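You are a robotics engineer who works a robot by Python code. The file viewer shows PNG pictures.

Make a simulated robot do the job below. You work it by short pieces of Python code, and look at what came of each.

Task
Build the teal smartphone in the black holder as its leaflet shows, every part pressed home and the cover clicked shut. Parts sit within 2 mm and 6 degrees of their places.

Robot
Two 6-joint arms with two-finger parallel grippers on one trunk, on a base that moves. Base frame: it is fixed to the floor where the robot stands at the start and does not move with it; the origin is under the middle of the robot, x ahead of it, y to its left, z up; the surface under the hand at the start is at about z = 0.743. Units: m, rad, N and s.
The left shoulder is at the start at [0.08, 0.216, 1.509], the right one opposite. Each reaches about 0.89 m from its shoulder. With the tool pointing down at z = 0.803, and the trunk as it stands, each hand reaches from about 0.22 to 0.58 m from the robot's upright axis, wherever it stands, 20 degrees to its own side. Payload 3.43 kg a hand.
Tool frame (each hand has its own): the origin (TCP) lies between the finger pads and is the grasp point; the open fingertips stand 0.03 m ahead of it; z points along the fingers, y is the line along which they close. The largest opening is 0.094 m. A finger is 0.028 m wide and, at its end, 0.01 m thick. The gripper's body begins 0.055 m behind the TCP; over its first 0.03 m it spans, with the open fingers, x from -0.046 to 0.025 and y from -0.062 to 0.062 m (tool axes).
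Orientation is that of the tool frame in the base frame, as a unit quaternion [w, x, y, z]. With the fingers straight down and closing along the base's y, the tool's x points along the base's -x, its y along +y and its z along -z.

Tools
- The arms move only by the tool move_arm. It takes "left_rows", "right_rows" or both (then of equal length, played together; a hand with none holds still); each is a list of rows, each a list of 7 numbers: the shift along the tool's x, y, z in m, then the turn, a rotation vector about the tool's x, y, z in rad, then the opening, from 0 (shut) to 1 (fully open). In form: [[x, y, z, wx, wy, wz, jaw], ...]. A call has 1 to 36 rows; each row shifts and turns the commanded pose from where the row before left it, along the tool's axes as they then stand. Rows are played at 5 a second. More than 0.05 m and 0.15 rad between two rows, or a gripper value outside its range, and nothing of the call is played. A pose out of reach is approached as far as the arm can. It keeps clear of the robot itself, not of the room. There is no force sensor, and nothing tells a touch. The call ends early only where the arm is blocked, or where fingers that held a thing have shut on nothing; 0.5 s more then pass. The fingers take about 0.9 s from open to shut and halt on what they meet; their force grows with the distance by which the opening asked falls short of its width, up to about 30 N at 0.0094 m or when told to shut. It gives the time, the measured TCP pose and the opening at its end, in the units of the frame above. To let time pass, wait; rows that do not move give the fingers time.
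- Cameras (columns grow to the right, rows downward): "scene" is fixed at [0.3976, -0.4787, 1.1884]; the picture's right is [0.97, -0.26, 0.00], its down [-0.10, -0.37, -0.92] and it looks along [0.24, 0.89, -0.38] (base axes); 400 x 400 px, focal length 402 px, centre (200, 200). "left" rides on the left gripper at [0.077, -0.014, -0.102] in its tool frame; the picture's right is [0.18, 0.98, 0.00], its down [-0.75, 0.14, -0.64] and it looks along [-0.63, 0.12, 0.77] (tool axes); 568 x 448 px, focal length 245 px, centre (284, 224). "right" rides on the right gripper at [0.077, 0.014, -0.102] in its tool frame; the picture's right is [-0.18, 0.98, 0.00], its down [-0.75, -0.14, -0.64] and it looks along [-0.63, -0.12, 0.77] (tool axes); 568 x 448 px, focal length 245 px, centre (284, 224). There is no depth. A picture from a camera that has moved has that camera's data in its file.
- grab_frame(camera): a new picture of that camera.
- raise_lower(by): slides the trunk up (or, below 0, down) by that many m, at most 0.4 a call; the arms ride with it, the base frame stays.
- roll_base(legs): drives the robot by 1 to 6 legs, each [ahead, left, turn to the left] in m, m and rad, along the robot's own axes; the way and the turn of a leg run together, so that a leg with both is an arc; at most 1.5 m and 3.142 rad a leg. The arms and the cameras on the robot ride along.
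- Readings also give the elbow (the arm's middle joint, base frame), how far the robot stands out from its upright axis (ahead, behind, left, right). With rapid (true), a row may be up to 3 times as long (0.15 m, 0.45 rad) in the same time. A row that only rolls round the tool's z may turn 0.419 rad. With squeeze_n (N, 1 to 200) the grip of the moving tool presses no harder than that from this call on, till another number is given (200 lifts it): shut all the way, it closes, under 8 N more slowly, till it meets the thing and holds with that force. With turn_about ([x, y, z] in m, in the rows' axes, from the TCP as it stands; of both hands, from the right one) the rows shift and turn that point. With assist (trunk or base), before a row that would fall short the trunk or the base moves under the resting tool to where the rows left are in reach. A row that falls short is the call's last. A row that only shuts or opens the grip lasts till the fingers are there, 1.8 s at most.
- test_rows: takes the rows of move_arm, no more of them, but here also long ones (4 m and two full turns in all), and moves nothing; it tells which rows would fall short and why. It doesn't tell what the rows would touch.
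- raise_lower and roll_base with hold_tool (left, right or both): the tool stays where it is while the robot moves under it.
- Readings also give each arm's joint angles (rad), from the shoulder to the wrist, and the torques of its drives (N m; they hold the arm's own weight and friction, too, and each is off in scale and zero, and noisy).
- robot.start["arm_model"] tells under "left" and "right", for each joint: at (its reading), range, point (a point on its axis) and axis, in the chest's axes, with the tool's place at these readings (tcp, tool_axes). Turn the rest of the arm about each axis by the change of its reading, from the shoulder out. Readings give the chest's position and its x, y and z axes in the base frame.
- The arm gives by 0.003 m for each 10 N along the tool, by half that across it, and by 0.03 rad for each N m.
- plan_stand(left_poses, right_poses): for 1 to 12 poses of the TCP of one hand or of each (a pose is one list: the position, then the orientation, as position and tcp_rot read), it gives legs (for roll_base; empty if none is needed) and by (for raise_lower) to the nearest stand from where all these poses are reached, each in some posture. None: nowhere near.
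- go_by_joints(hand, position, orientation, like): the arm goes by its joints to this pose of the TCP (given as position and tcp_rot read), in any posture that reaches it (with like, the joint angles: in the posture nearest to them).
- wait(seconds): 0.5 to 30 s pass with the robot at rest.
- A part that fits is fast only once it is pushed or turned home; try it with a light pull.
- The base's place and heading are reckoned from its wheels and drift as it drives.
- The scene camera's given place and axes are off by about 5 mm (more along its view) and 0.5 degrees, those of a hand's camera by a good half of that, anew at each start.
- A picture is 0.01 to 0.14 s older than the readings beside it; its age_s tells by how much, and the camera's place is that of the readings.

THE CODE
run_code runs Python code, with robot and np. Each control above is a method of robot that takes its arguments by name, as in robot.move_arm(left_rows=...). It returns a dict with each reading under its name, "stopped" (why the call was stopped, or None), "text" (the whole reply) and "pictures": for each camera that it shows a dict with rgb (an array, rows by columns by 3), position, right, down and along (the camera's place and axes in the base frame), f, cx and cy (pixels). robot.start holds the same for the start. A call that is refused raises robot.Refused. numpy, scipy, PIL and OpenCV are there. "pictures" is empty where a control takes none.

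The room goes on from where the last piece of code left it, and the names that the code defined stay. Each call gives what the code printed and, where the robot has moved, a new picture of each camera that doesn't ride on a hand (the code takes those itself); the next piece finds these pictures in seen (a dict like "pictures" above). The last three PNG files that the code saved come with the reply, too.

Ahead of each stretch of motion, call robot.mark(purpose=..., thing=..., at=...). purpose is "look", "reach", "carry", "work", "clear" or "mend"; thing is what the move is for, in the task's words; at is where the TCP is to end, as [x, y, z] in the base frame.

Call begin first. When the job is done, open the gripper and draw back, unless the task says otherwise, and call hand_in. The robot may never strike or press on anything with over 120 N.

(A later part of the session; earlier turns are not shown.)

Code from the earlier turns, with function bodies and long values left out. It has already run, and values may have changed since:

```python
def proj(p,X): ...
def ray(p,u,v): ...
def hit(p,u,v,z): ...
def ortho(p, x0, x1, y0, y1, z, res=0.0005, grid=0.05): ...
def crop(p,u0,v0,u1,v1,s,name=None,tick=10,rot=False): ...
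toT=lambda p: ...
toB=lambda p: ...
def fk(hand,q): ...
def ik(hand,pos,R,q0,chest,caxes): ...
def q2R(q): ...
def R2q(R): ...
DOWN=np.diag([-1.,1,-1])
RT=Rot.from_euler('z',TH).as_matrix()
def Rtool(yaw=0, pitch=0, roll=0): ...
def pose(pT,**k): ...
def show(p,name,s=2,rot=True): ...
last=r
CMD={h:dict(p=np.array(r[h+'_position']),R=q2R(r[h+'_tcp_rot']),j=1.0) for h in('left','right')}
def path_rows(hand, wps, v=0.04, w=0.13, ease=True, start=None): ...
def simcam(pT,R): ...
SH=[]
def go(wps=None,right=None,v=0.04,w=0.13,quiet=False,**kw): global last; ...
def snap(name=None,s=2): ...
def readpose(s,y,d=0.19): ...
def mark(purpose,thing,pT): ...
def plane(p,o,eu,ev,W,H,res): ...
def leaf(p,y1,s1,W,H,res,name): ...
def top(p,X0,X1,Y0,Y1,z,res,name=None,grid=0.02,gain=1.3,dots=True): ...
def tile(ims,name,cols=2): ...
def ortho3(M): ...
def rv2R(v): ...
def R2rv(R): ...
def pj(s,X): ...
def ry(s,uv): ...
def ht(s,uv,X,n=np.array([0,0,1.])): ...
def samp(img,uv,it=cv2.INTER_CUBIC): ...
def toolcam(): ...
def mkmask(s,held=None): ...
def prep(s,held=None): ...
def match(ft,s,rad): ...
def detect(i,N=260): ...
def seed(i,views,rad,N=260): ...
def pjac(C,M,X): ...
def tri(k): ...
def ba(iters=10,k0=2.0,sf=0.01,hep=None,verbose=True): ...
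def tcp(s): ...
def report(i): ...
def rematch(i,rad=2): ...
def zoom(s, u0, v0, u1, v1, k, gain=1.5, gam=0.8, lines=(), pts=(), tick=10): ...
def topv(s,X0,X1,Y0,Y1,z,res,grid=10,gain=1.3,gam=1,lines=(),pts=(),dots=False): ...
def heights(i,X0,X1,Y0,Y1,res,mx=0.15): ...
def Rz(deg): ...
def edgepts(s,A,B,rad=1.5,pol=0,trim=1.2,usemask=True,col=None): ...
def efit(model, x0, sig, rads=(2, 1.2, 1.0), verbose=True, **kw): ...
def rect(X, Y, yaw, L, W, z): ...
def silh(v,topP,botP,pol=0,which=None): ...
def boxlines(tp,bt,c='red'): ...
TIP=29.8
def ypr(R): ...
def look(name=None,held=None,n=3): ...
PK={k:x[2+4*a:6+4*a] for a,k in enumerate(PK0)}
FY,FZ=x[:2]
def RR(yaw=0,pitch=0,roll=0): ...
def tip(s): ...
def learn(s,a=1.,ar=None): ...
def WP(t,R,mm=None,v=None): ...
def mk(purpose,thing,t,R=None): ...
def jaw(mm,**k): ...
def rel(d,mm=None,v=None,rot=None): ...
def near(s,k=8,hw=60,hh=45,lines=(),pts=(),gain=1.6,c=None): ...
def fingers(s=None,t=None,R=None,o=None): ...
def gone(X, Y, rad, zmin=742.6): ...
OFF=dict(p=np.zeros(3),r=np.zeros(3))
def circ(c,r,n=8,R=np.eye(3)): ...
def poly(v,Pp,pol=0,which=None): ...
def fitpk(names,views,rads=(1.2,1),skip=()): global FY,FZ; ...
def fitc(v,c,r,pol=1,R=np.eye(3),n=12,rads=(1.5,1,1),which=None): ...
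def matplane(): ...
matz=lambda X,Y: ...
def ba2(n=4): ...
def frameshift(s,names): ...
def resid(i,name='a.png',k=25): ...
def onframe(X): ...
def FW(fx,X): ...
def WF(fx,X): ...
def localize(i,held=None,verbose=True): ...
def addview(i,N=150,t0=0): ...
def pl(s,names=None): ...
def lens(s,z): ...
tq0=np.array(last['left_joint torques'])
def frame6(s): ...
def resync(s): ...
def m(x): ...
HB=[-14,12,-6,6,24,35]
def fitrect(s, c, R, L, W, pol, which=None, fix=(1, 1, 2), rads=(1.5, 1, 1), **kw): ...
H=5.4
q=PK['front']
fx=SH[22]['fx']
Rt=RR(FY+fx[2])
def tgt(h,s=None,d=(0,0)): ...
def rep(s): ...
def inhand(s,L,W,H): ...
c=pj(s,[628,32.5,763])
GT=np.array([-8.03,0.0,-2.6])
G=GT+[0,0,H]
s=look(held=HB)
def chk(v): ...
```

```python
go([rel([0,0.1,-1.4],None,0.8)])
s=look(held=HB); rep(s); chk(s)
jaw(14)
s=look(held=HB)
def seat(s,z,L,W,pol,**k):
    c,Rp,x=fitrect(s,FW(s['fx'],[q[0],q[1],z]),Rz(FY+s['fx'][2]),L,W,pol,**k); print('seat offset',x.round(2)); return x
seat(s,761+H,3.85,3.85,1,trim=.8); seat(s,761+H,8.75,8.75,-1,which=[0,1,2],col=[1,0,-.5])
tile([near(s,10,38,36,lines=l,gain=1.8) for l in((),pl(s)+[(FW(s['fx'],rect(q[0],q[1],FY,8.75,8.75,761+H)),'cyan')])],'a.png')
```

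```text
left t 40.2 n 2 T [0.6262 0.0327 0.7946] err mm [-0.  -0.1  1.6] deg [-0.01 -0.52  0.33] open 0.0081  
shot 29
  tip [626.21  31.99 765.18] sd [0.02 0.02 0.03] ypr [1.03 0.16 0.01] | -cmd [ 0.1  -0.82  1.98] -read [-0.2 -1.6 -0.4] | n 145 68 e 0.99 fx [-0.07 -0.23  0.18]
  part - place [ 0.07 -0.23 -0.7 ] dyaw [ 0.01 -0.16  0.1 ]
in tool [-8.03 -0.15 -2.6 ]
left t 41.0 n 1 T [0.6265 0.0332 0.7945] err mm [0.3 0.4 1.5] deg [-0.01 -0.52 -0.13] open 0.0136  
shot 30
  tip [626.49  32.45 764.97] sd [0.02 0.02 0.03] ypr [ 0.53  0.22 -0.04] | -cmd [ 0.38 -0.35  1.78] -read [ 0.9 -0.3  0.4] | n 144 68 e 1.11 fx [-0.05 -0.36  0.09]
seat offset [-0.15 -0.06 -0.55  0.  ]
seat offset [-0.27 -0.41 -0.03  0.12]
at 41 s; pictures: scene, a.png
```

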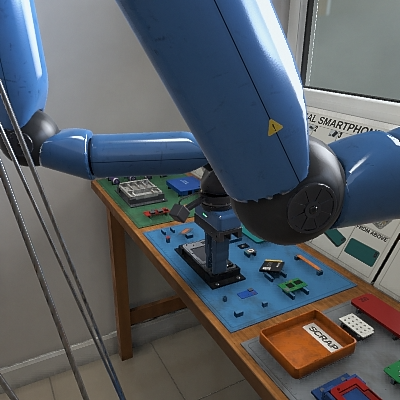

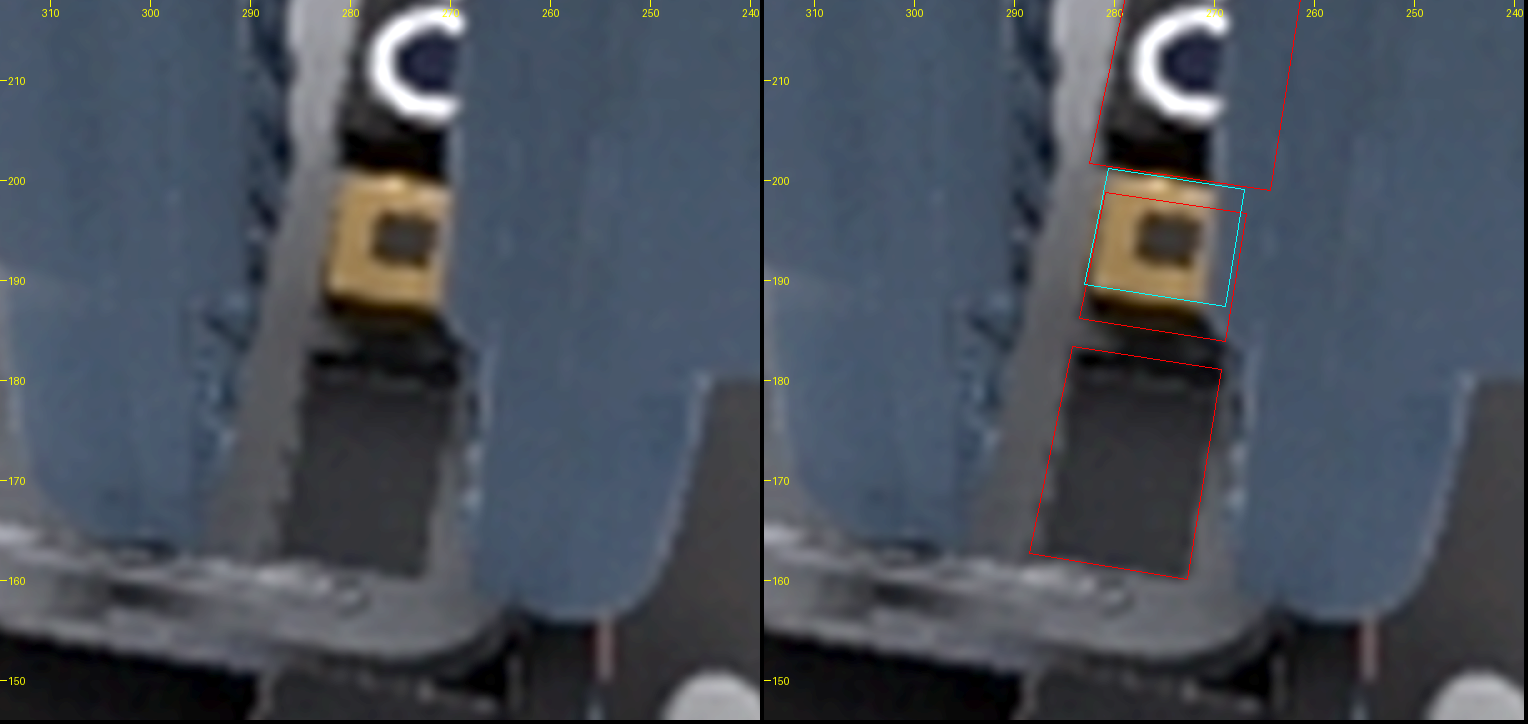

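```python
def press(thing,t,R,over=10,clear=3.5,mm=0,up=None,v=4):
    # t: tip position at contact
    t=np.array(t,float); mk('work',thing,t,R); w=[]
    if up: w.append(rel([0,0,up],None,10))
    w+=[WP(t+[0,0,clear],R,mm,20),WP(t+[0,0,clear*.5],R,mm),WP(t-[0,0,over],R,mm,v)]
    r=go(w,squeeze_n=20,quiet=True); s=look(n=2); print('  torque',(np.array(r['left_joint torques'])-tq0).round(1),r['stopped'],r['left_opening'])
    if r['stopped']: resync(s)
    return s
OFF['p']=np.array([0.1,-0.4,0.1])
gone(634,32.6,8,757)
s=press('front camera',[625.9,32.3,766.4],RR(0.8),up=7)
```

```text
shot 31
  tip [626.05  32.53 766.54] sd [0.02 0.02 0.03] ypr [ 0.52  0.29 -0.11] | -cmd [ 0.25 -0.17 10.24] -read [-0.4  1.  -0.1] | n 145 76 e 1.13 fx [-0.08 -0.46  0.08]
  torque [ 0.  -6.2  0.  -5.7  0.4  0.7 -0. ] None 0.0001
at 42 s; pictures: scene
```

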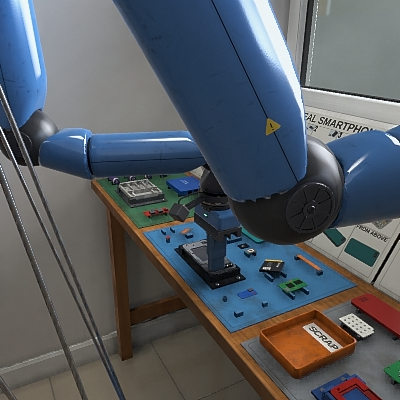

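```python
mk('work','front camera (light pull)',[626,32.2,765.3])
go([WP([625.9,32.2,769],RR(0.8),0,13),WP([625.9,32.2,769],RR(0.8),14),WP([625.9,32.2,765.1],RR(0.8),14,2.5)],quiet=True)
jaw(0,squeeze_n=8)
s1=look(held=HB)
go([rel([0,0,1.1],None,1.1)])
s2=look(held=HB)
if last['stopped']: resync(s2)
for v in(s1,s2): frame6(v); seat(v,766.6,8.75,8.75,-1,which=[0,1,2],col=[1,0,-.5],fix=(1,1,.1))
tile([near(v,8,45,50,gain=1.8,c=[628,33,763],lines=[(FW(v['fx'],rect(q[0],q[1],FY,8.75,8.75,766.6)),'cyan')]) for v in(s1,s2)],'a.png')
```

```text
left t 44.7 n 1 T [0.6264 0.0327 0.796 ] err mm [0.5 0.1 1.2] deg [ 0.04 -0.06 -0.11] open 0.0084  
shot 32
  tip [625.58  32.14 765.34] sd [0.02 0.02 0.03] ypr [ 0.51 -0.25  0.09] | -cmd [-0.22 -0.46  0.34] -read [ 0.6 -0.3 -0.5] | n 149 62 e 1.04 fx [0.04 0.09 0.12]
left t 45.1 n 1 T [0.6265 0.0322 0.7968] err mm [ 0.5 -0.5  0.9] deg [ 0.04 -0.06 -0.11] open 0.0084  
shot 33
  tip [625.71  32.14 766.04] sd [0.02 0.02 0.03] ypr [ 0.52 -0.26  0.09] | -cmd [-0.09 -0.46 -0.06] -read [ 1.2 -0.6  0.4] | n 148 69 e 1.0 fx [0.04 0.1  0.14]
frame6 [ 0.14  0.21 -0.21  0.07 -0.04  0.12] corner dz (far-R,far-L,near-L,near-R) [-0.27 -0.12 -0.15 -0.31]
seat offset [-0.51 -0.55  0.01  0.03]
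frame6 [ 0.14  0.23 -0.19  0.04 -0.01  0.14] corner dz (far-R,far-L,near-L,near-R) [-0.23 -0.14 -0.15 -0.24]
seat offset [ 0.05 -0.44  0.01  0.06]
at 45 s; pictures: scene, a.png
```

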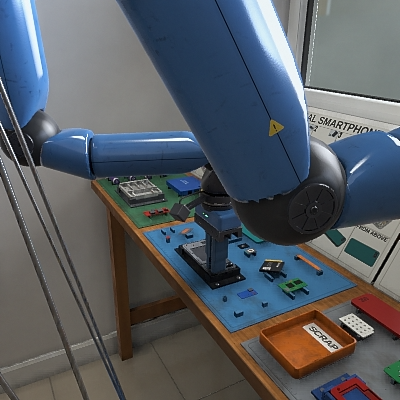

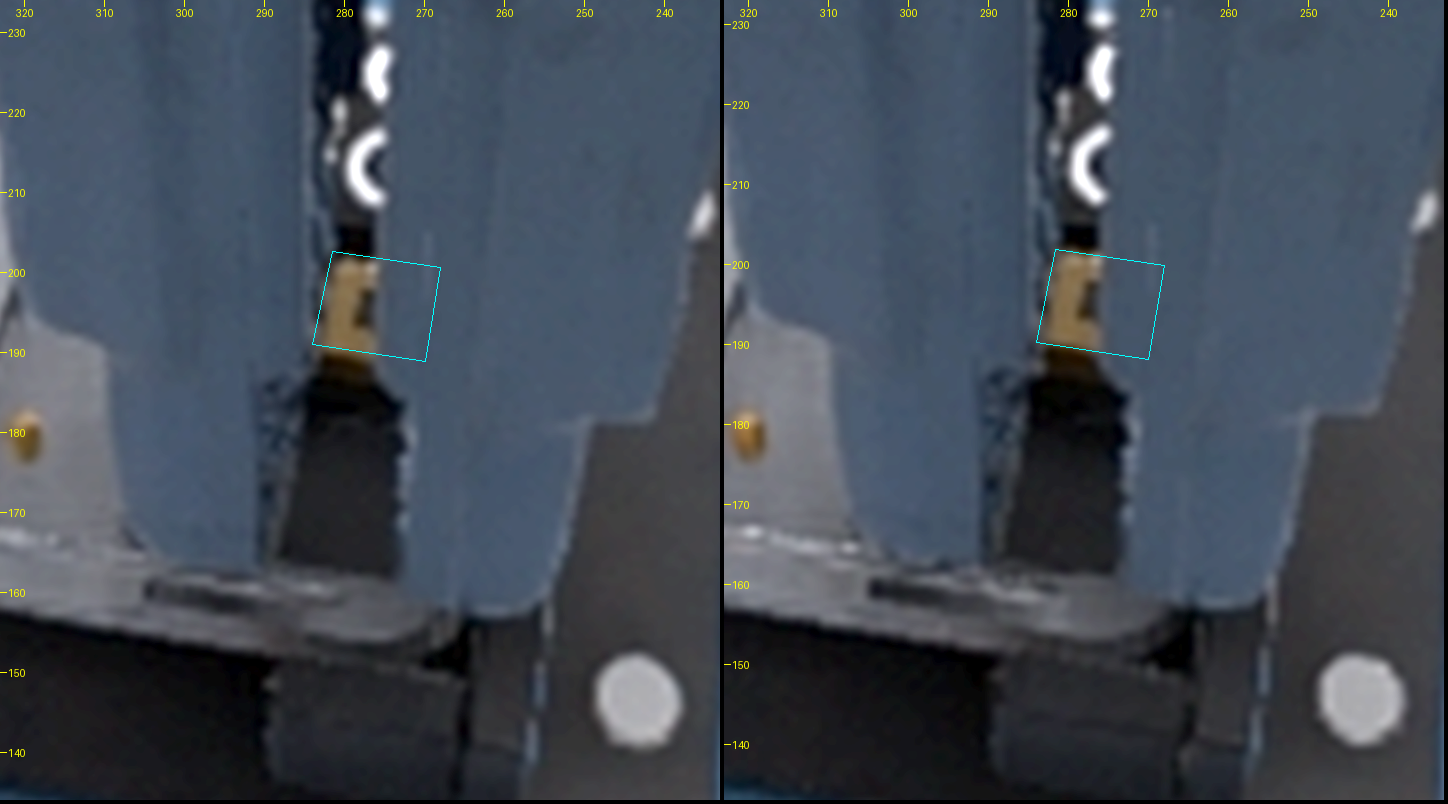

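```python
go([rel([0,0,1.0],None,1.1)])
s3=look(held=HB)
if last['stopped']: resync(s3)
for v in(s3,): frame6(v); seat(v,766.6,8.75,8.75,-1,which=[0,1,2],col=[1,0,-.5],fix=(1,1,.1))
for v in(s1,s2,s3): print(v['read']['left_joint torques']); chk(v)
tile([near(v,8,45,50,gain=1.8,c=[628,33,763],lines=[(FW(v['fx'],rect(q[0],q[1],FY,8.75,8.75,766.6)),'cyan')]) for v in(s2,s3)],'a.png')
```

```text
left t 45.7 n 1 T [0.6267 0.0328 0.798 ] err mm [0.7 0.2 1.1] deg [ 0.04 -0.06 -0.11] open 0.0084  
shot 34
  tip [625.87  32.09 767.21] sd [0.02 0.02 0.03] ypr [ 0.51 -0.25  0.1 ] | -cmd [ 0.07 -0.51  0.11] -read [-0.1  0.2 -1.2] | n 144 67 e 1.06 fx [-0.01  0.06  0.08]
frame6 [ 0.05  0.15 -0.14  0.03 -0.03  0.06] corner dz (far-R,far-L,near-L,near-R) [-0.16 -0.1  -0.13 -0.18]
seat offset [ 1.09 -0.36  0.02  0.09]
[-0.22, 6.43, -0.76, 5.96, 0.32, -0.27, -0.07]
in tool [-7.29 -0.23 -2.6 ]
[0.0, 6.64, -0.8, 6.16, 0.33, -0.33, -0.1]
in tool [-7.31 -0.16 -2.6 ]
[0.01, 6.59, -0.8, 6.23, 0.31, -0.38, -0.1]
in tool [-7.31 -0.17 -2.6 ]
at 46 s; pictures: scene, a.png
```

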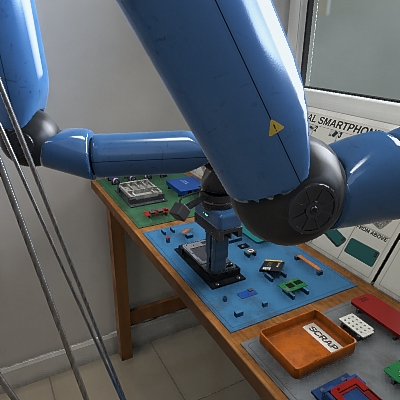

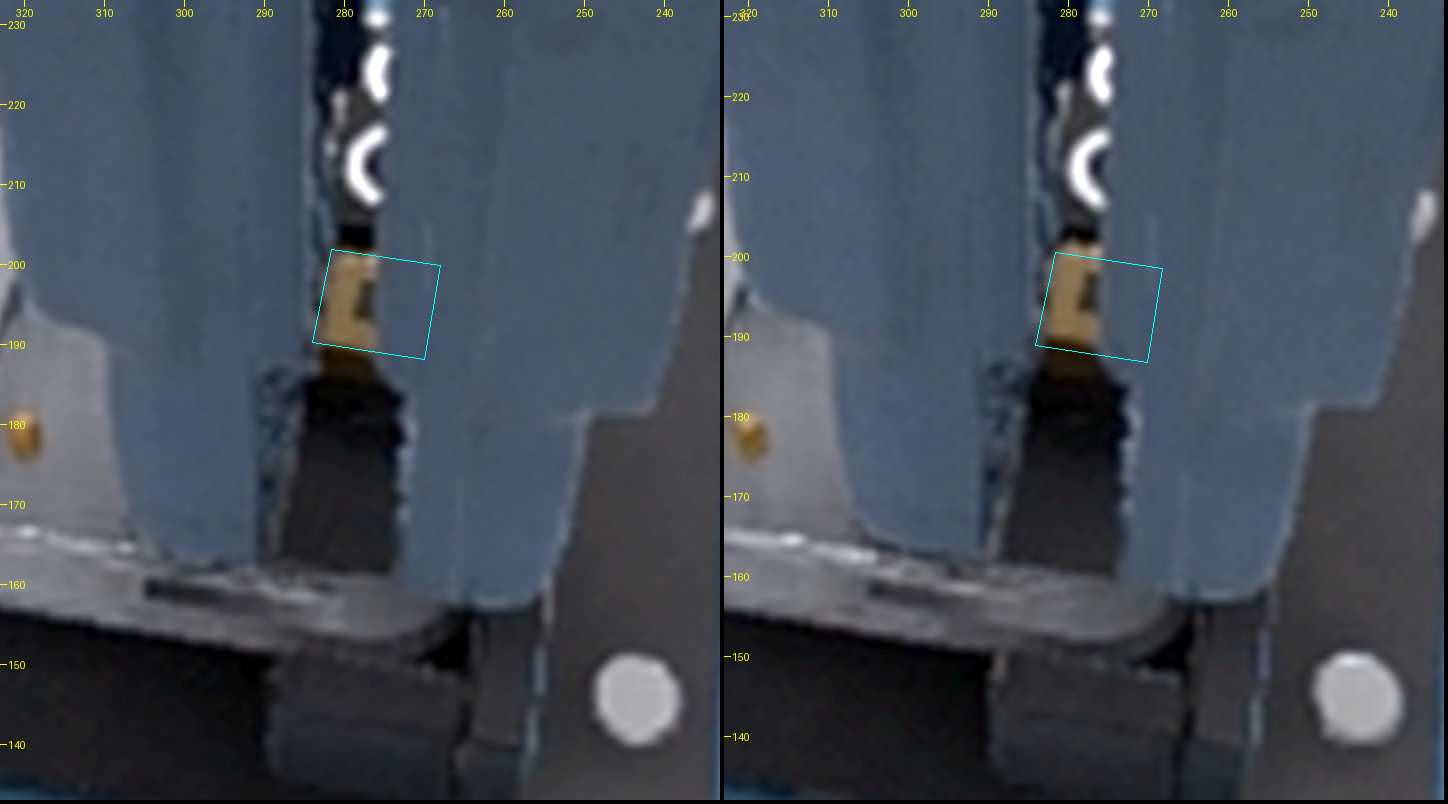

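```python
H=5.55; GT=np.array([-8.17,0.0,-1.26]); G=GT+[0,0,H]; Rt=RR(0.6); learn(s3,.7); rep(s3)
mk('mend','front camera',tgt(-2))
go([WP(tgt(5),Rt,None,3),WP(tgt(5),Rt),WP(tgt(0.7),Rt,None,2.2)])
s=look(held=HB); rep(s); chk(s)
```

```text
part - place [-0.11 -0.49 -0.22] dyaw [ 0.1   0.25 -0.09]
left t 46.9 n 5 T [0.6267 0.0335 0.799 ] err mm [0.8 0.4 1.2] deg [-0.06 -0.44 -0.12] open 0.0084  
shot 35
  tip [626.08  33.41 768.57] sd [0.02 0.02 0.03] ypr [ 0.52  0.17 -0.14] | -cmd [0.2  0.36 0.58] -read [-0.3  0.4  0.4] | n 145 65 e 1.03 fx [-0.01  0.08  0.11]
  part - place [0.1  0.79 1.2 ] dyaw [-0.14 -0.17 -0.08]
in tool [-8.1   0.02 -1.26]
at 47 s; pictures: scene
```

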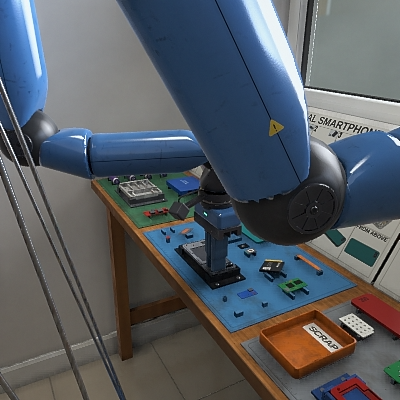

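```python
def servo(h,tol=0.3,maxn=3,gain=.7,d=(0,0)):
    s=SH[-1]
    for k in range(maxn):
        t,R=tip(s); e=WF(s['fx'],t+R@G)-[q[0]+d[0],q[1]+d[1],FZ]
        if np.abs(e[:2]).max()<tol and abs(e[2]-h)<0.7: return True
        go([rel([-gain*e[0],-gain*e[1],(h-e[2])*(1 if abs(h-e[2])>1 else .7)],None,1.5)],quiet=True); s=look(held=HB); rep(s)
        if last['stopped']: print(last['stopped']); resync(s); return False
    t,R=tip(s); e=WF(s['fx'],t+R@G)-[q[0]+d[0],q[1]+d[1],FZ]
    return np.abs(e[:2]).max()<tol
def sink(h,gain=.6,v=1.0,d=(0,0)):
    s=SH[-1]; t,R=tip(s); e=WF(s['fx'],t+R@G)-[q[0]+d[0],q[1]+d[1],FZ]
    go([rel([-gain*e[0],-gain*e[1],h-e[2]],None,v)],quiet=True); s=look(held=HB); rep(s); print('  open',last['left_opening'],last['stopped'],last['left_joint torques'])
    if last['stopped']: resync(s)
    return s
if servo(0.6):
    s=sink(-2.4); chk(s)
```

```text
shot 36
  tip [625.6   32.58 768.19] sd [0.02 0.02 0.03] ypr [ 0.51  0.15 -0.13] | -cmd [-0.22  0.09  0.62] -read [ 0.1 -0.5 -0.7] | n 143 68 e 1.03 fx [-0.05  0.05  0.05]
  part - place [-0.29 -0.01  0.81] dyaw [-0.13 -0.15 -0.09]
shot 37
  tip [625.87  32.55 765.41] sd [0.02 0.02 0.03] ypr [ 0.51  0.15 -0.15] | -cmd [-0.12  0.05  1.05] -read [-0.3 -0.7 -0.4] | n 148 64 e 1.19 fx [0.01 0.1  0.12]
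  part - place [-0.15 -0.09 -1.96] dyaw [-0.14 -0.15 -0.09]
  open 0.0084 None [0.07, 6.47, -0.77, 5.66, 0.3, -0.17, -0.1]
in tool [-8.19 -0.05 -1.26]
at 48 s; pictures: scene
```

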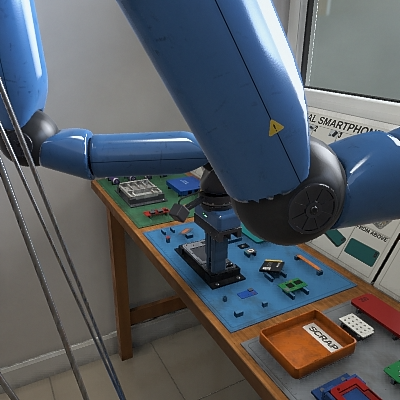

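```python
mk('work','front camera',tgt(-2))
go([rel([0,0,-6],None,2)],quiet=True); s=look(held=HB); rep(s); chk(s); print(last['left_joint torques'],last['left_opening'],last['stopped'])
if not last['stopped']:
    go([rel([0,0,7.7],None,3)],quiet=True); s2=look(held=HB); rep(s2); chk(s2); print(last['left_joint torques'],last['left_opening'],last['stopped'])
    for v in(s,s2): frame6(v); seat(v,766.6,8.75,8.75,-1,which=[0,1,2],col=[1,0,-.5],fix=(1,1,.1))
if last['stopped']: resync(SH[-1])
```

```text
shot 38
  tip [626.03  32.4  764.85] sd [0.02 0.02 0.03] ypr [ 0.51  0.31 -0.2 ] | -cmd [ 0.04 -0.1   6.49] -read [-0.  -1.3 -0.4] | n 148 65 e 1.21 fx [0.05 0.   0.16]
  part - place [-0.05 -0.14 -2.5 ] dyaw [-0.2  -0.31 -0.09]
in tool [-8.23 -0.05 -1.26]
[-0.32, 3.54, -0.8, 1.64, 0.49, 0.58, -0.09] 0.0084 None
shot 39
  tip [626.04  32.37 766.9 ] sd [0.02 0.02 0.03] ypr [ 0.51  0.18 -0.14] | -cmd [ 0.04 -0.13  0.84] -read [-0.4  0.2 -0.1] | n 145 68 e 1.14 fx [-0.15  0.05  0.08]
  part - place [ 0.21 -0.22 -0.47] dyaw [-0.14 -0.18 -0.09]
in tool [-8.27  0.09 -1.26]
[-0.37, 6.65, -0.79, 6.03, 0.28, -0.37, -0.07] 0.0084 None
frame6 [ 0.05  0.07 -0.21  0.18 -0.27  0.09] corner dz (far-R,far-L,near-L,near-R) [-0.28  0.09 -0.15 -0.51]
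seat offset [-0.3  -0.23  0.01  0.04]
frame6 [-0.11  0.11 -0.06 -0.02 -0.03  0.07] corner dz (far-R,far-L,near-L,near-R) [-0.02 -0.07 -0.1  -0.05]
seat offset [ 1.32 -0.04  0.02  0.04]
at 50 s; pictures: scene
```

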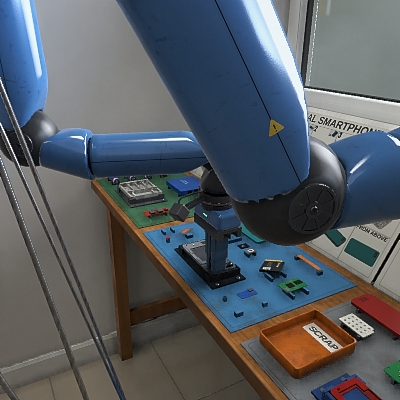

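```python
for i in(15,18,22,26,29,30,31,37): frame6(SH[i])
s=sink(-2.1)
jaw(14,quiet=True); s=look(held=HB)
seat(s,766.6,3.85,3.85,1,trim=.8)
OFF['p']=np.array([0.1,-0.1,0.5])
s=press('front camera',[625.8,32.5,766.6],RR(0.6),up=5,over=16,v=5); frame6(s)
```

```text
frame6 [-0.39  0.34  0.1  -0.04 -0.11  0.03] corner dz (far-R,far-L,near-L,near-R) [0.19 0.1  0.   0.09]
frame6 [-0.37  0.25 -0.02 -0.04 -0.09  0.03] corner dz (far-R,far-L,near-L,near-R) [ 0.06 -0.03 -0.11 -0.02]
frame6 [-0.08 -0.16 -0.01 -0.05 -0.02  0.21] corner dz (far-R,far-L,near-L,near-R) [ 0.05 -0.05 -0.06  0.04]
frame6 [ 0.01 -0.1  -0.35  0.27  0.09  0.16] corner dz (far-R,far-L,near-L,near-R) [-0.67 -0.11 -0.03 -0.59]
frame6 [-0.01 -0.12 -0.24  0.13 -0.11  0.14] corner dz (far-R,far-L,near-L,near-R) [-0.34 -0.06 -0.15 -0.43]
frame6 [ 0.13 -0.17 -0.45  0.27 -0.06  0.12] corner dz (far-R,far-L,near-L,near-R) [-0.7  -0.14 -0.2  -0.76]
frame6 [-0.04 -0.44 -0.11  0.11  0.07  0.1 ] corner dz (far-R,far-L,near-L,near-R) [-0.26 -0.02  0.04 -0.19]
frame6 [ 0.14  0.28 -0.31  0.1  -0.11  0.11] corner dz (far-R,far-L,near-L,near-R) [-0.37 -0.15 -0.25 -0.47]
shot 40
  tip [625.28  32.75 765.76] sd [0.02 0.02 0.03] ypr [ 0.51  0.16 -0.13] | -cmd [-0.58  0.12  1.34] -read [-0.2  0.2  0.7] | n 149 65 e 1.13 fx [-0.13  0.02  0.11]
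  part - place [-0.59  0.19 -1.61] dyaw [-0.13 -0.16 -0.09]
  open 0.0084 None [0.1, 5.99, -0.83, 5.86, 0.3, -0.19, -0.1]
shot 41
  tip [625.43  32.79 765.38] sd [0.02 0.02 0.03] ypr [ 0.5   0.14 -0.13] | -cmd [-0.44  0.17  0.95] -read [-0.1  0.3  0.7] | n 145 67 e 0.95 fx [-0.1   0.07  0.1 ]
seat offset [-0.37  0.2   0.16  0.02]
shot 42
  tip [625.54  32.98 766.28] sd [0.02 0.02 0.03] ypr [ 0.55  0.97 -0.08] | -cmd [-0.16  0.38 16.18] -read [-0.4 -0.2 -0. ] | n 142 74 e 1.05 fx [-0.22 -0.03  0.05]
  torque [-1.1 -9.4  0.1 -9.5  0.6  1.5  0. ] None 0.0
frame6 [-0.21 -0.02 -0.03  0.02 -0.03  0.05] corner dz (far-R,far-L,near-L,near-R) [-0.04 -0.01 -0.03 -0.06]
at 54 s; pictures: scene
```

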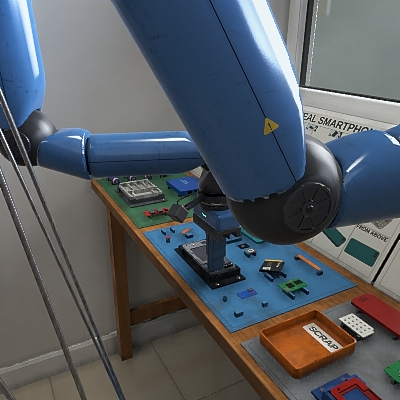

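```python
def m(x):
    out=[]
    for v in(3,4,6,10,12): out+=poly(v,rect(*x[:5],x[5]),-1)
    return out
EP=efit(m,[723.5,207.9,38.8,13.1,8.4,747.7],[3,3,5,2,2,2],col=[1,0,0],rads=(1.2,1))
def m(x):
    out=[]
    for v in(3,4,6,10,12): out+=poly(v,rect(*x[:5],x[5]),1)
    return out
EQ=efit(m,[723.5,207.9,38.8,9.2,3.6,747.7],[3,3,5,2,2,2],rads=(1.2,1),trim=.8)
R=RR(38.8); g=np.array([*EP[:2],745.9])+R@[5.7,0,0]
R2=RR(38.8-180); g2=np.array([*EP[:2],745.9])+R2@[6,0,0]
tile([topv(v,690,770,165,240,751.2,0.1,10,lines=[(l+[0,0,5.3],c) for l,c in fingers(t=g,R=R,o=13.6)]+[(l+[0,0,5.3],'red') for l,c in fingers(t=g2,R=R2,o=16)]) for v in(3,6)],'a.png')
```

```text
fit [723.92 208.33  38.68  13.62   8.82 746.8 ] sd [0.03 0.03 0.23 0.05 0.03 0.04]
   edge res px [(0.13, 18), (-0.01, 18), (0.18, 20), (0.04, 17), (-0.01, 9), (0.02, 8), (-0.23, 9), (-0.15, 8), (-0.13, 8), (0.02, 15), (-0.09, 8), (-0.02, 14), (-0.2, 8), (-0.05, 7), (-0.24, 9), (0.01, 6), (-0.27, 8), (0.03, 6), (-0.27, 9), (-0.15, 6)]
fit [723.83 208.34  38.75   8.86   3.77 747.13] sd [0.04 0.05 0.57 0.08 0.05 0.06]
   edge res px [(-0.06, 8), (-0.17, 12), (-0.1, 8), (-0.18, 11), (0.41, 3), (0.17, 5), (0.16, 3), (0.13, 5), (-0.14, 3), (0.18, 10), (-0.04, 3), (0.15, 10), (0.28, 3), (0.14, 4), (0.21, 3), (0.2, 4), (0.39, 3), (0.11, 4), (0.29, 3), (0.13, 4)]
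at 54 s; pictures: a.png
```

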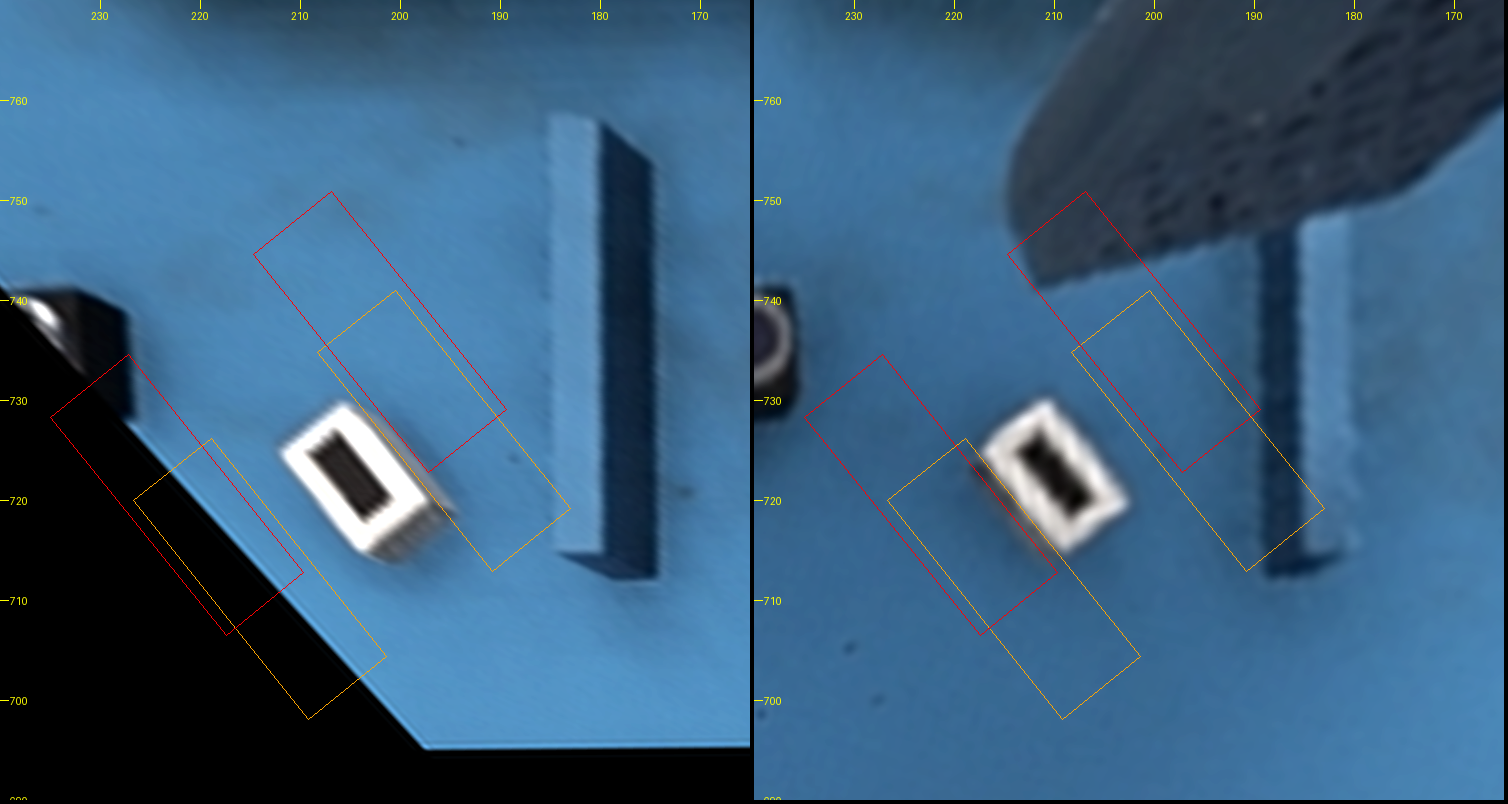

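```python
R=RR(38.7-180); EC=np.array([723.88,208.33,746.95]); g=EC+R@[6.3,0,1.6]
def ikT(t,R):
    qq,e,mg=ik('left',toB((np.array(t)-R[:,2]*TIP)/1000),RT@R,last['left_joint angles'],last['chest position'],last['chest axes']); return qq.round(2),round(e,4),round(mg,2)
print(ikT(g,RR(-70)),ikT(g,R))
def arc(t1,R1,mm,zc,hover,n=None,t0=None,up=None,wmax=0.145,vmax=40):
    # smooth lift, travel and descent from the commanded pose to t1+hover; returns one waypoint per row
    R0=rv2R(OFF['r'])@RT.T@CMD['left']['R']; c0=toT(CMD['left']['p'])*1000+(RT.T@CMD['left']['R'])[:,2]*TIP+OFF['p']; m0=CMD['left']['j']*94
    t1=np.array(t1,float)+[0,0,hover]; rv=R2rv(R0.T@R1); D=np.linalg.norm((t1-c0)[:2])
    n=n or int(np.ceil(max(np.linalg.norm(rv)/wmax,1.5*D/vmax,3)))
    za=max(c0[2],zc-5); zb=max(t1[2],zc-5); out=[WP([*c0[:2],za],R0,None,20)] if za>c0[2] else []
    for k in range(1,n+1):
        u=k/n; e=u*u*(3-2*u); p=c0+(t1-c0)*e; p[2]=za+(zb-za)*u+8*np.sin(np.pi*u)
        out.append(WP(p,R0@rv2R(rv*u),None if mm is None else m0+(mm-m0)*min(1,u*1.5),49))
    if zb>t1[2]:
        if zb-t1[2]>8: out.append(WP(t1+[0,0,3],R1,mm,18))
        out.append(WP(t1,R1,mm,5))
    return out
mk('reach','earpiece',g,R)
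go(arc(g,R,17,783,10),w=0.149)
s=look('a.png'); near(s,8,60,50,lines=fingers(s)+[(rect(*EP[:5],746.9),'red')]).save('b.png')
```

```text
(array([ 0.08,  0.13,  0.  ,  1.38, -0.  , -1.51, -1.31]), np.float64(0.0), np.float64(0.49)) (array([ 0.08,  0.13,  0.  ,  1.38, -0.  , -1.51, -2.56]), np.float64(0.0), np.float64(0.44))
left t 58.6 n 23 T [0.7296 0.2136 0.7852] err mm [0.9 1.2 0.6] deg [-0.16 -0.05 -0.09] open 0.0171  
shot 43
  tip [727.57 213.08 755.83] sd [0.05 0.04 0.09] ypr [-141.32    0.36    0.07] | -cmd [-1.13  0.71  0.98] -read [-1.4 -1.2  0.5] | n 35 0 e 1.16 fx [-0.22 -0.03  0.05]
at 59 s; pictures: scene, a.png, b.png
```

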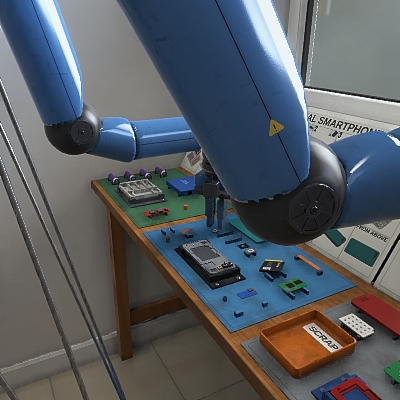

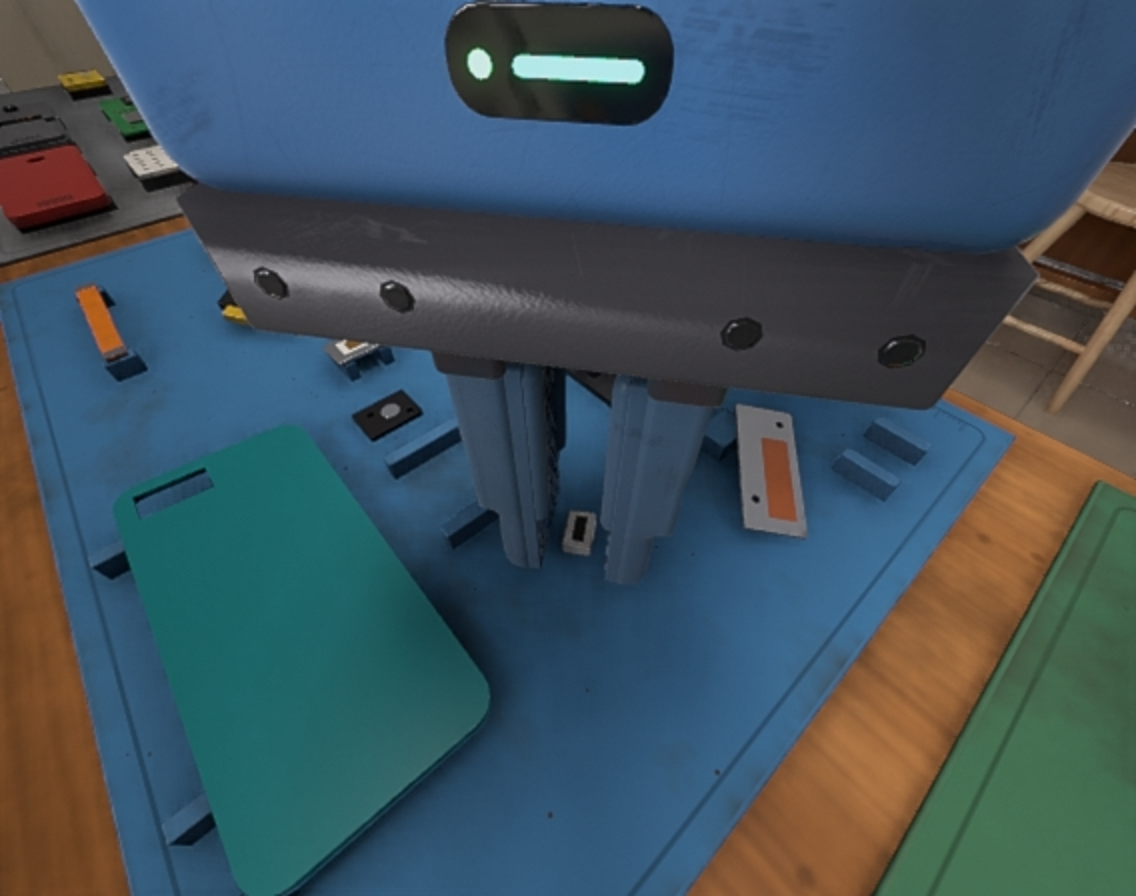

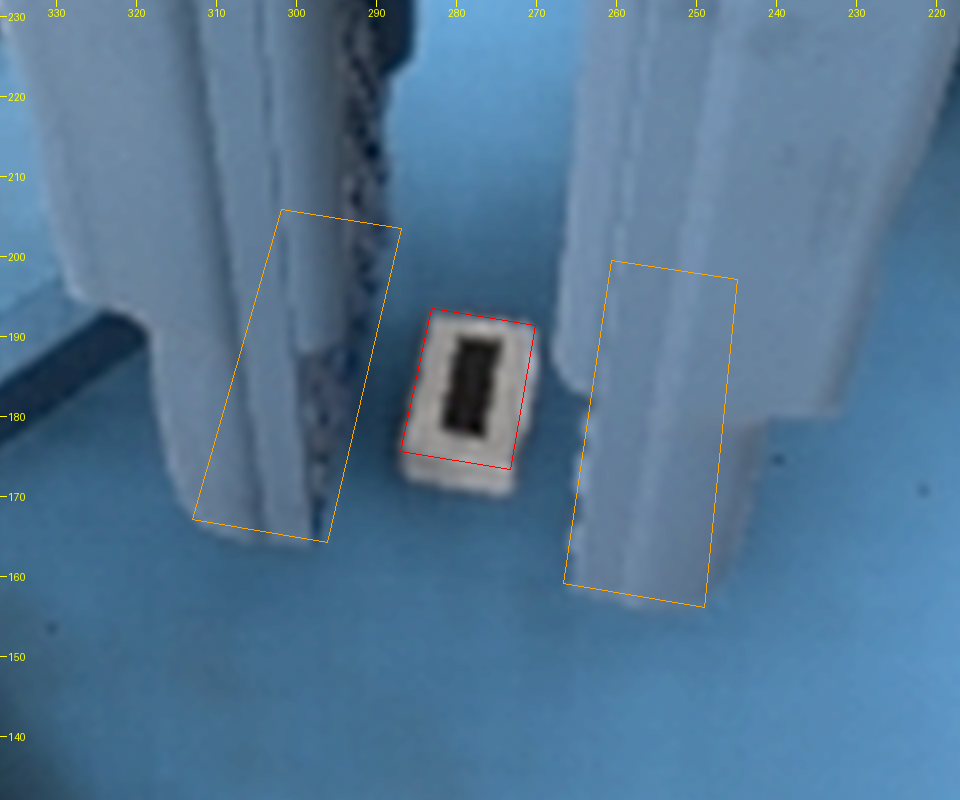

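```python
print(addview(43)); ba2()
def m(x):
    out=[]
    for v in(3,6,43): out+=poly(v,rect(*x[:5],x[5]),1)
    return out
EQ=efit(m,EQ,[3,3,5,2,2,2],rads=(1.2,1),trim=.8)
EC=np.array([*EQ[:2],EQ[5]]); g=EC+R@[6.3,0,1.5]
learn(s); go([WP(g+[0,0,3],R,17,8),WP(g,R,17,3)])
s=look()
jaw(0,squeeze_n=8); s2=look(held=HB)
for v in(s,s2):
    c,Rp,x=fitrect(v,EC,Rz(EQ[2]-180),EQ[3],EQ[4],1,[0,1,2],trim=.6); t,Rr=tip(v); print(x.round(2),Rr.T@(c-t))
tile([near(v,10,38,36,lines=[(rect(*EQ),'red')],gain=1.6) for v in(s,s2)],'a.png')
```

```text
28
obs 8275 med e 0.63 px 0.108 out 0.02 HE [  75.55  -10.14 -100.3 ] [0.02 0.02 0.02] [-0.11  0.05  0.12] f 244.9 0.01
gauge [-0.18 -0.07 -0.03] [-0.032  0.057 -0.01 ] 0.9998
fit [723.87 208.33  38.81   9.07   3.82 747.09] sd [0.03 0.03 0.45 0.07 0.04 0.04]
   edge res px [(0.1, 8), (-0.12, 12), (0.04, 8), (-0.12, 12), (-0.01, 3), (0.18, 10), (0.01, 3), (0.19, 10), (-0.11, 5), (0.06, 11), (-0.1, 5), (0.07, 11)]
left t 59.3 n 2 T [0.7307 0.2112 0.7765] err mm [ 0.8 -0.3  2.1] deg [ 0.05  0.   -0.1 ] open 0.0171  
shot 44
  tip [728.26 211.43 745.08] sd [0.03 0.02 0.05] ypr [-141.31   -0.27   -0.13] | -cmd [-1.66 -0.15  0.44] -read [-2.1 -0.3 -0.5] | n 43 0 e 0.79 fx [-0.22 -0.03  0.05]
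left t 60.3 n 1 T [0.7311 0.2112 0.7763] err mm [ 1.2 -0.2  1.9] deg [ 0.05  0.   -0.1 ] open 0.0082  
shot 45
  tip [728.66 211.5  744.93] sd [0.03 0.02 0.05] ypr [-141.31   -0.2    -0.15] | -cmd [-1.26 -0.08  0.29] -read [-2.1 -0.2 -0.5] | n 46 0 e 0.93 fx [-0.22 -0.03  0.05]
[-0.07 -0.08  0.5   0.06] [-5.28133935 -0.40829224 -2.03682821]
[-0.13  0.74  1.24  0.04] [-5.58041019  0.21051785 -2.18245357]
at 60 s; pictures: scene, a.png
```

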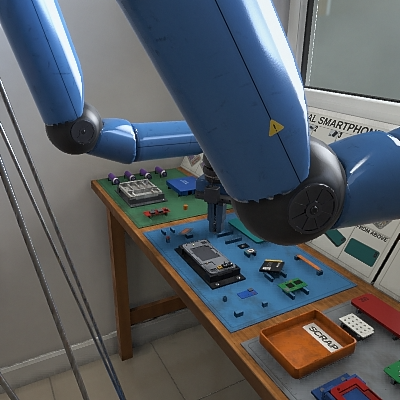

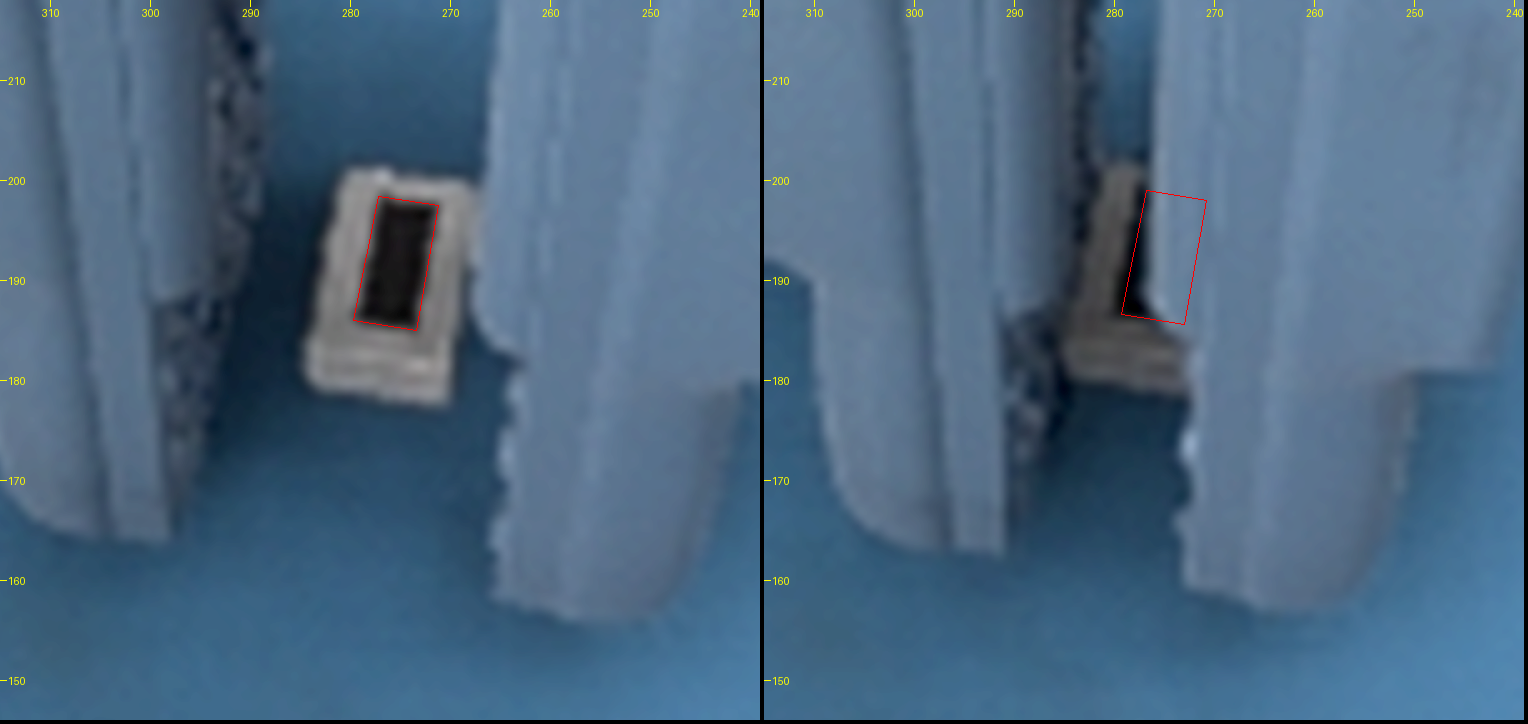

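```python
gone(724,208,12,742.6); gone(724,208,9,0)
GT=np.array([-5.55,0.06,-2.15]); H=5.0; G=GT+[0,0,H]; q=PK['ear']; Rt=RR(FY+0.08)
OFF['p']=np.array([-0.1,0,0.6]); OFF['r']=np.zeros(3)
mk('carry','earpiece',tgt(-1))
go(arc(tgt(0,None,(-.3,0)),Rt,None,781,2.8),w=0.149)
s=look(held=HB); rep(s)
def chk(v):
    t,R=tip(v); c,Rp,x=fitrect(v,t+R@GT,R@DOWN,13.55,8.78,-1,[0,1],col=[1,0,0],fix=(1,1,.1)); c2,Rp,x=fitrect(v,t+R@GT,R@DOWN,9.07,3.82,1,[1,2],fix=(1,1,.1),trim=.6); print('in tool',(R.T@(c-t)).round(2),(R.T@(c2-t)).round(2))
chk(SH[44]);chk(SH[45]);chk(s)
tile([near(s,10,38,36,lines=l,gain=1.8) for l in((),pl(s)+inhand(s,13.55,8.78,H))],'a.png')
```

```text
left t 65.1 n 22 T [0.6157 0.0317 0.7997] err mm [ 1.4 -0.5  1.7] deg [-0.11  0.01  0.07] open 0.0081  
shot 46
  tip [614.26  31.6  768.74] sd [0.02 0.03 0.03] ypr [ 0.68 -0.14 -0.05] | -cmd [-0.06 -0.66  0.59] -read [-0.2 -0.6 -1.1] | n 130 62 e 0.82 fx [-0.13  0.01  0.08]
  part - place [-0.39 -0.71  2.77] dyaw [-0.05  0.14 -0.11]
in tool [-5.02 -0.37 -2.15] [-5.15 -0.4  -2.15]
in tool [-5.35 -0.15 -2.15] [-5.4   0.23 -2.15]
in tool [-6.09 -0.1  -2.15] [-5.61  0.13 -2.15]
at 65 s; pictures: scene, a.png
```

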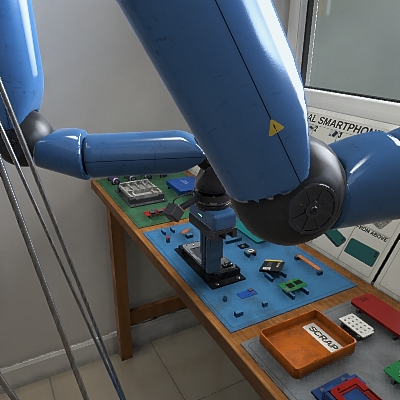

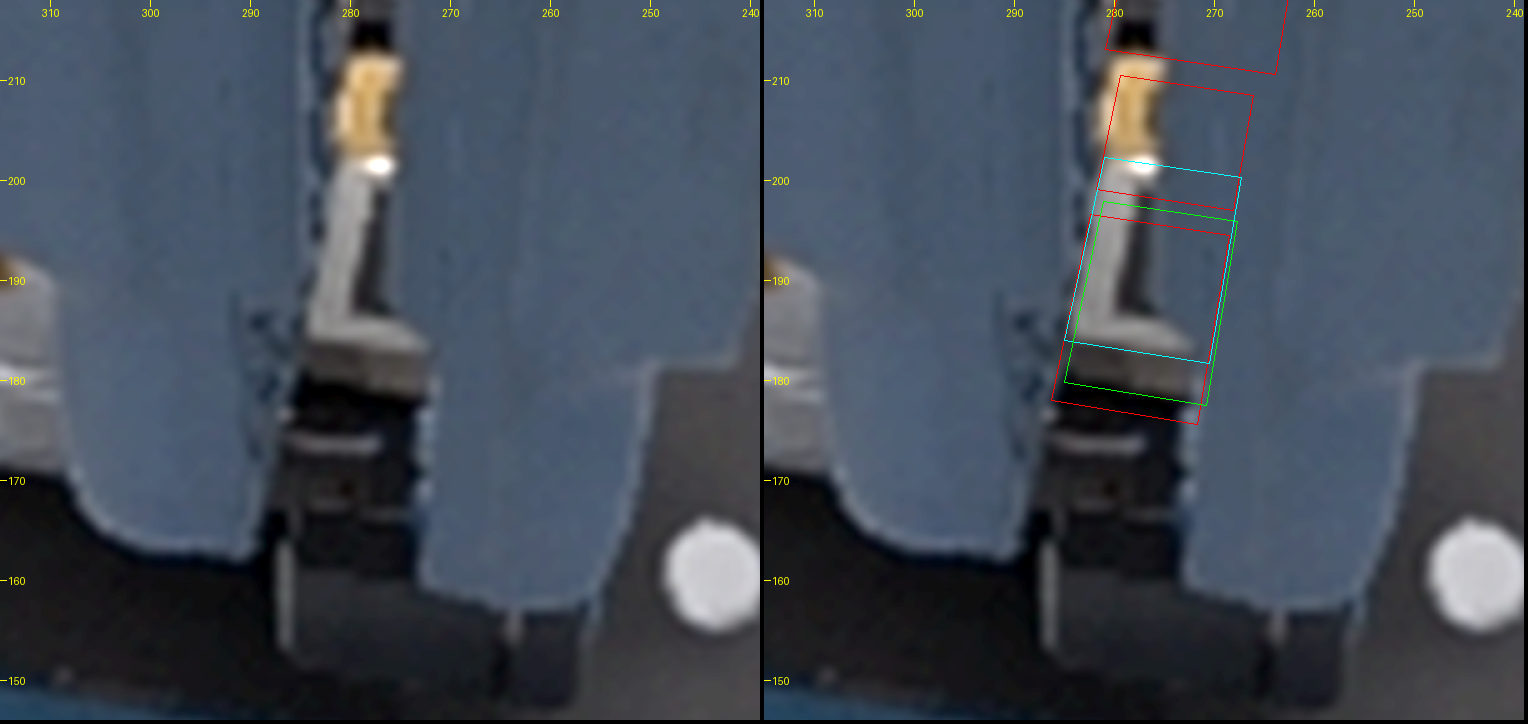

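```python
GT=np.array([-5.65,0.05,-2.15]); G=GT+[0,0,H]
if servo(0.7,tol=0.33):
    s=sink(-1.1); chk(s)
```

```text
shot 47
  tip [614.72  32.33 767.27] sd [0.02 0.03 0.03] ypr [ 0.64 -0.11 -0.08] | -cmd [ 0.2  -0.43  1.19] -read [-0.6  0.8  0.1] | n 130 60 e 0.9 fx [-0.15 -0.02  0.07]
  part - place [0.2  0.04 1.31] dyaw [-0.08  0.11 -0.15]
shot 48
  tip [614.11  32.6  765.25] sd [0.02 0.03 0.03] ypr [ 0.62 -0.15 -0.07] | -cmd [-0.29 -0.13  1.57] -read [-0.2  0.7  0. ] | n 124 57 e 0.72 fx [-0.05  0.02  0.15]
  part - place [-0.59  0.3  -0.72] dyaw [-0.07  0.14 -0.16]
  open 0.0081 None [-0.03, 5.83, -0.85, 5.53, 0.27, -0.27, -0.1]
in tool [-6.03 -0.08 -2.15] [-5.61  0.14 -2.15]
at 67 s; pictures: scene
```

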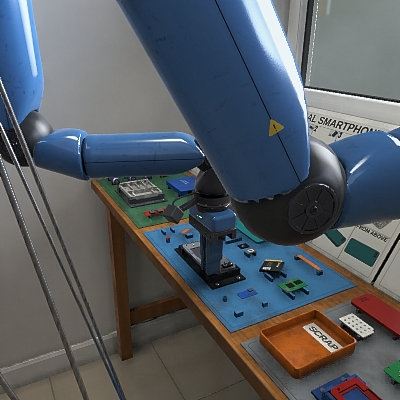

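```python
go([rel([0.35,-0.15,0.1]),(None,None,14/94)],quiet=True)
s=look(held=HB); seat(s,766.05,9.07,3.82,1,trim=.6)
tile([near(s,10,38,36,lines=l,gain=1.8) for l in((),pl(s)+[(FW(s['fx'],rect(q[0],q[1],FY,13.55,8.78,766)),'cyan')])],'a.png')
```

```text
shot 49
  tip [614.21  32.53 765.29] sd [0.02 0.03 0.03] ypr [ 0.63 -0.14 -0.04] | -cmd [-0.54 -0.05  1.52] -read [-0.2  0.6  0.1] | n 123 59 e 0.9 fx [0.18 0.27 0.02]
seat offset [-0.64  0.    0.05  0.01]
at 67 s; pictures: scene, a.png
```

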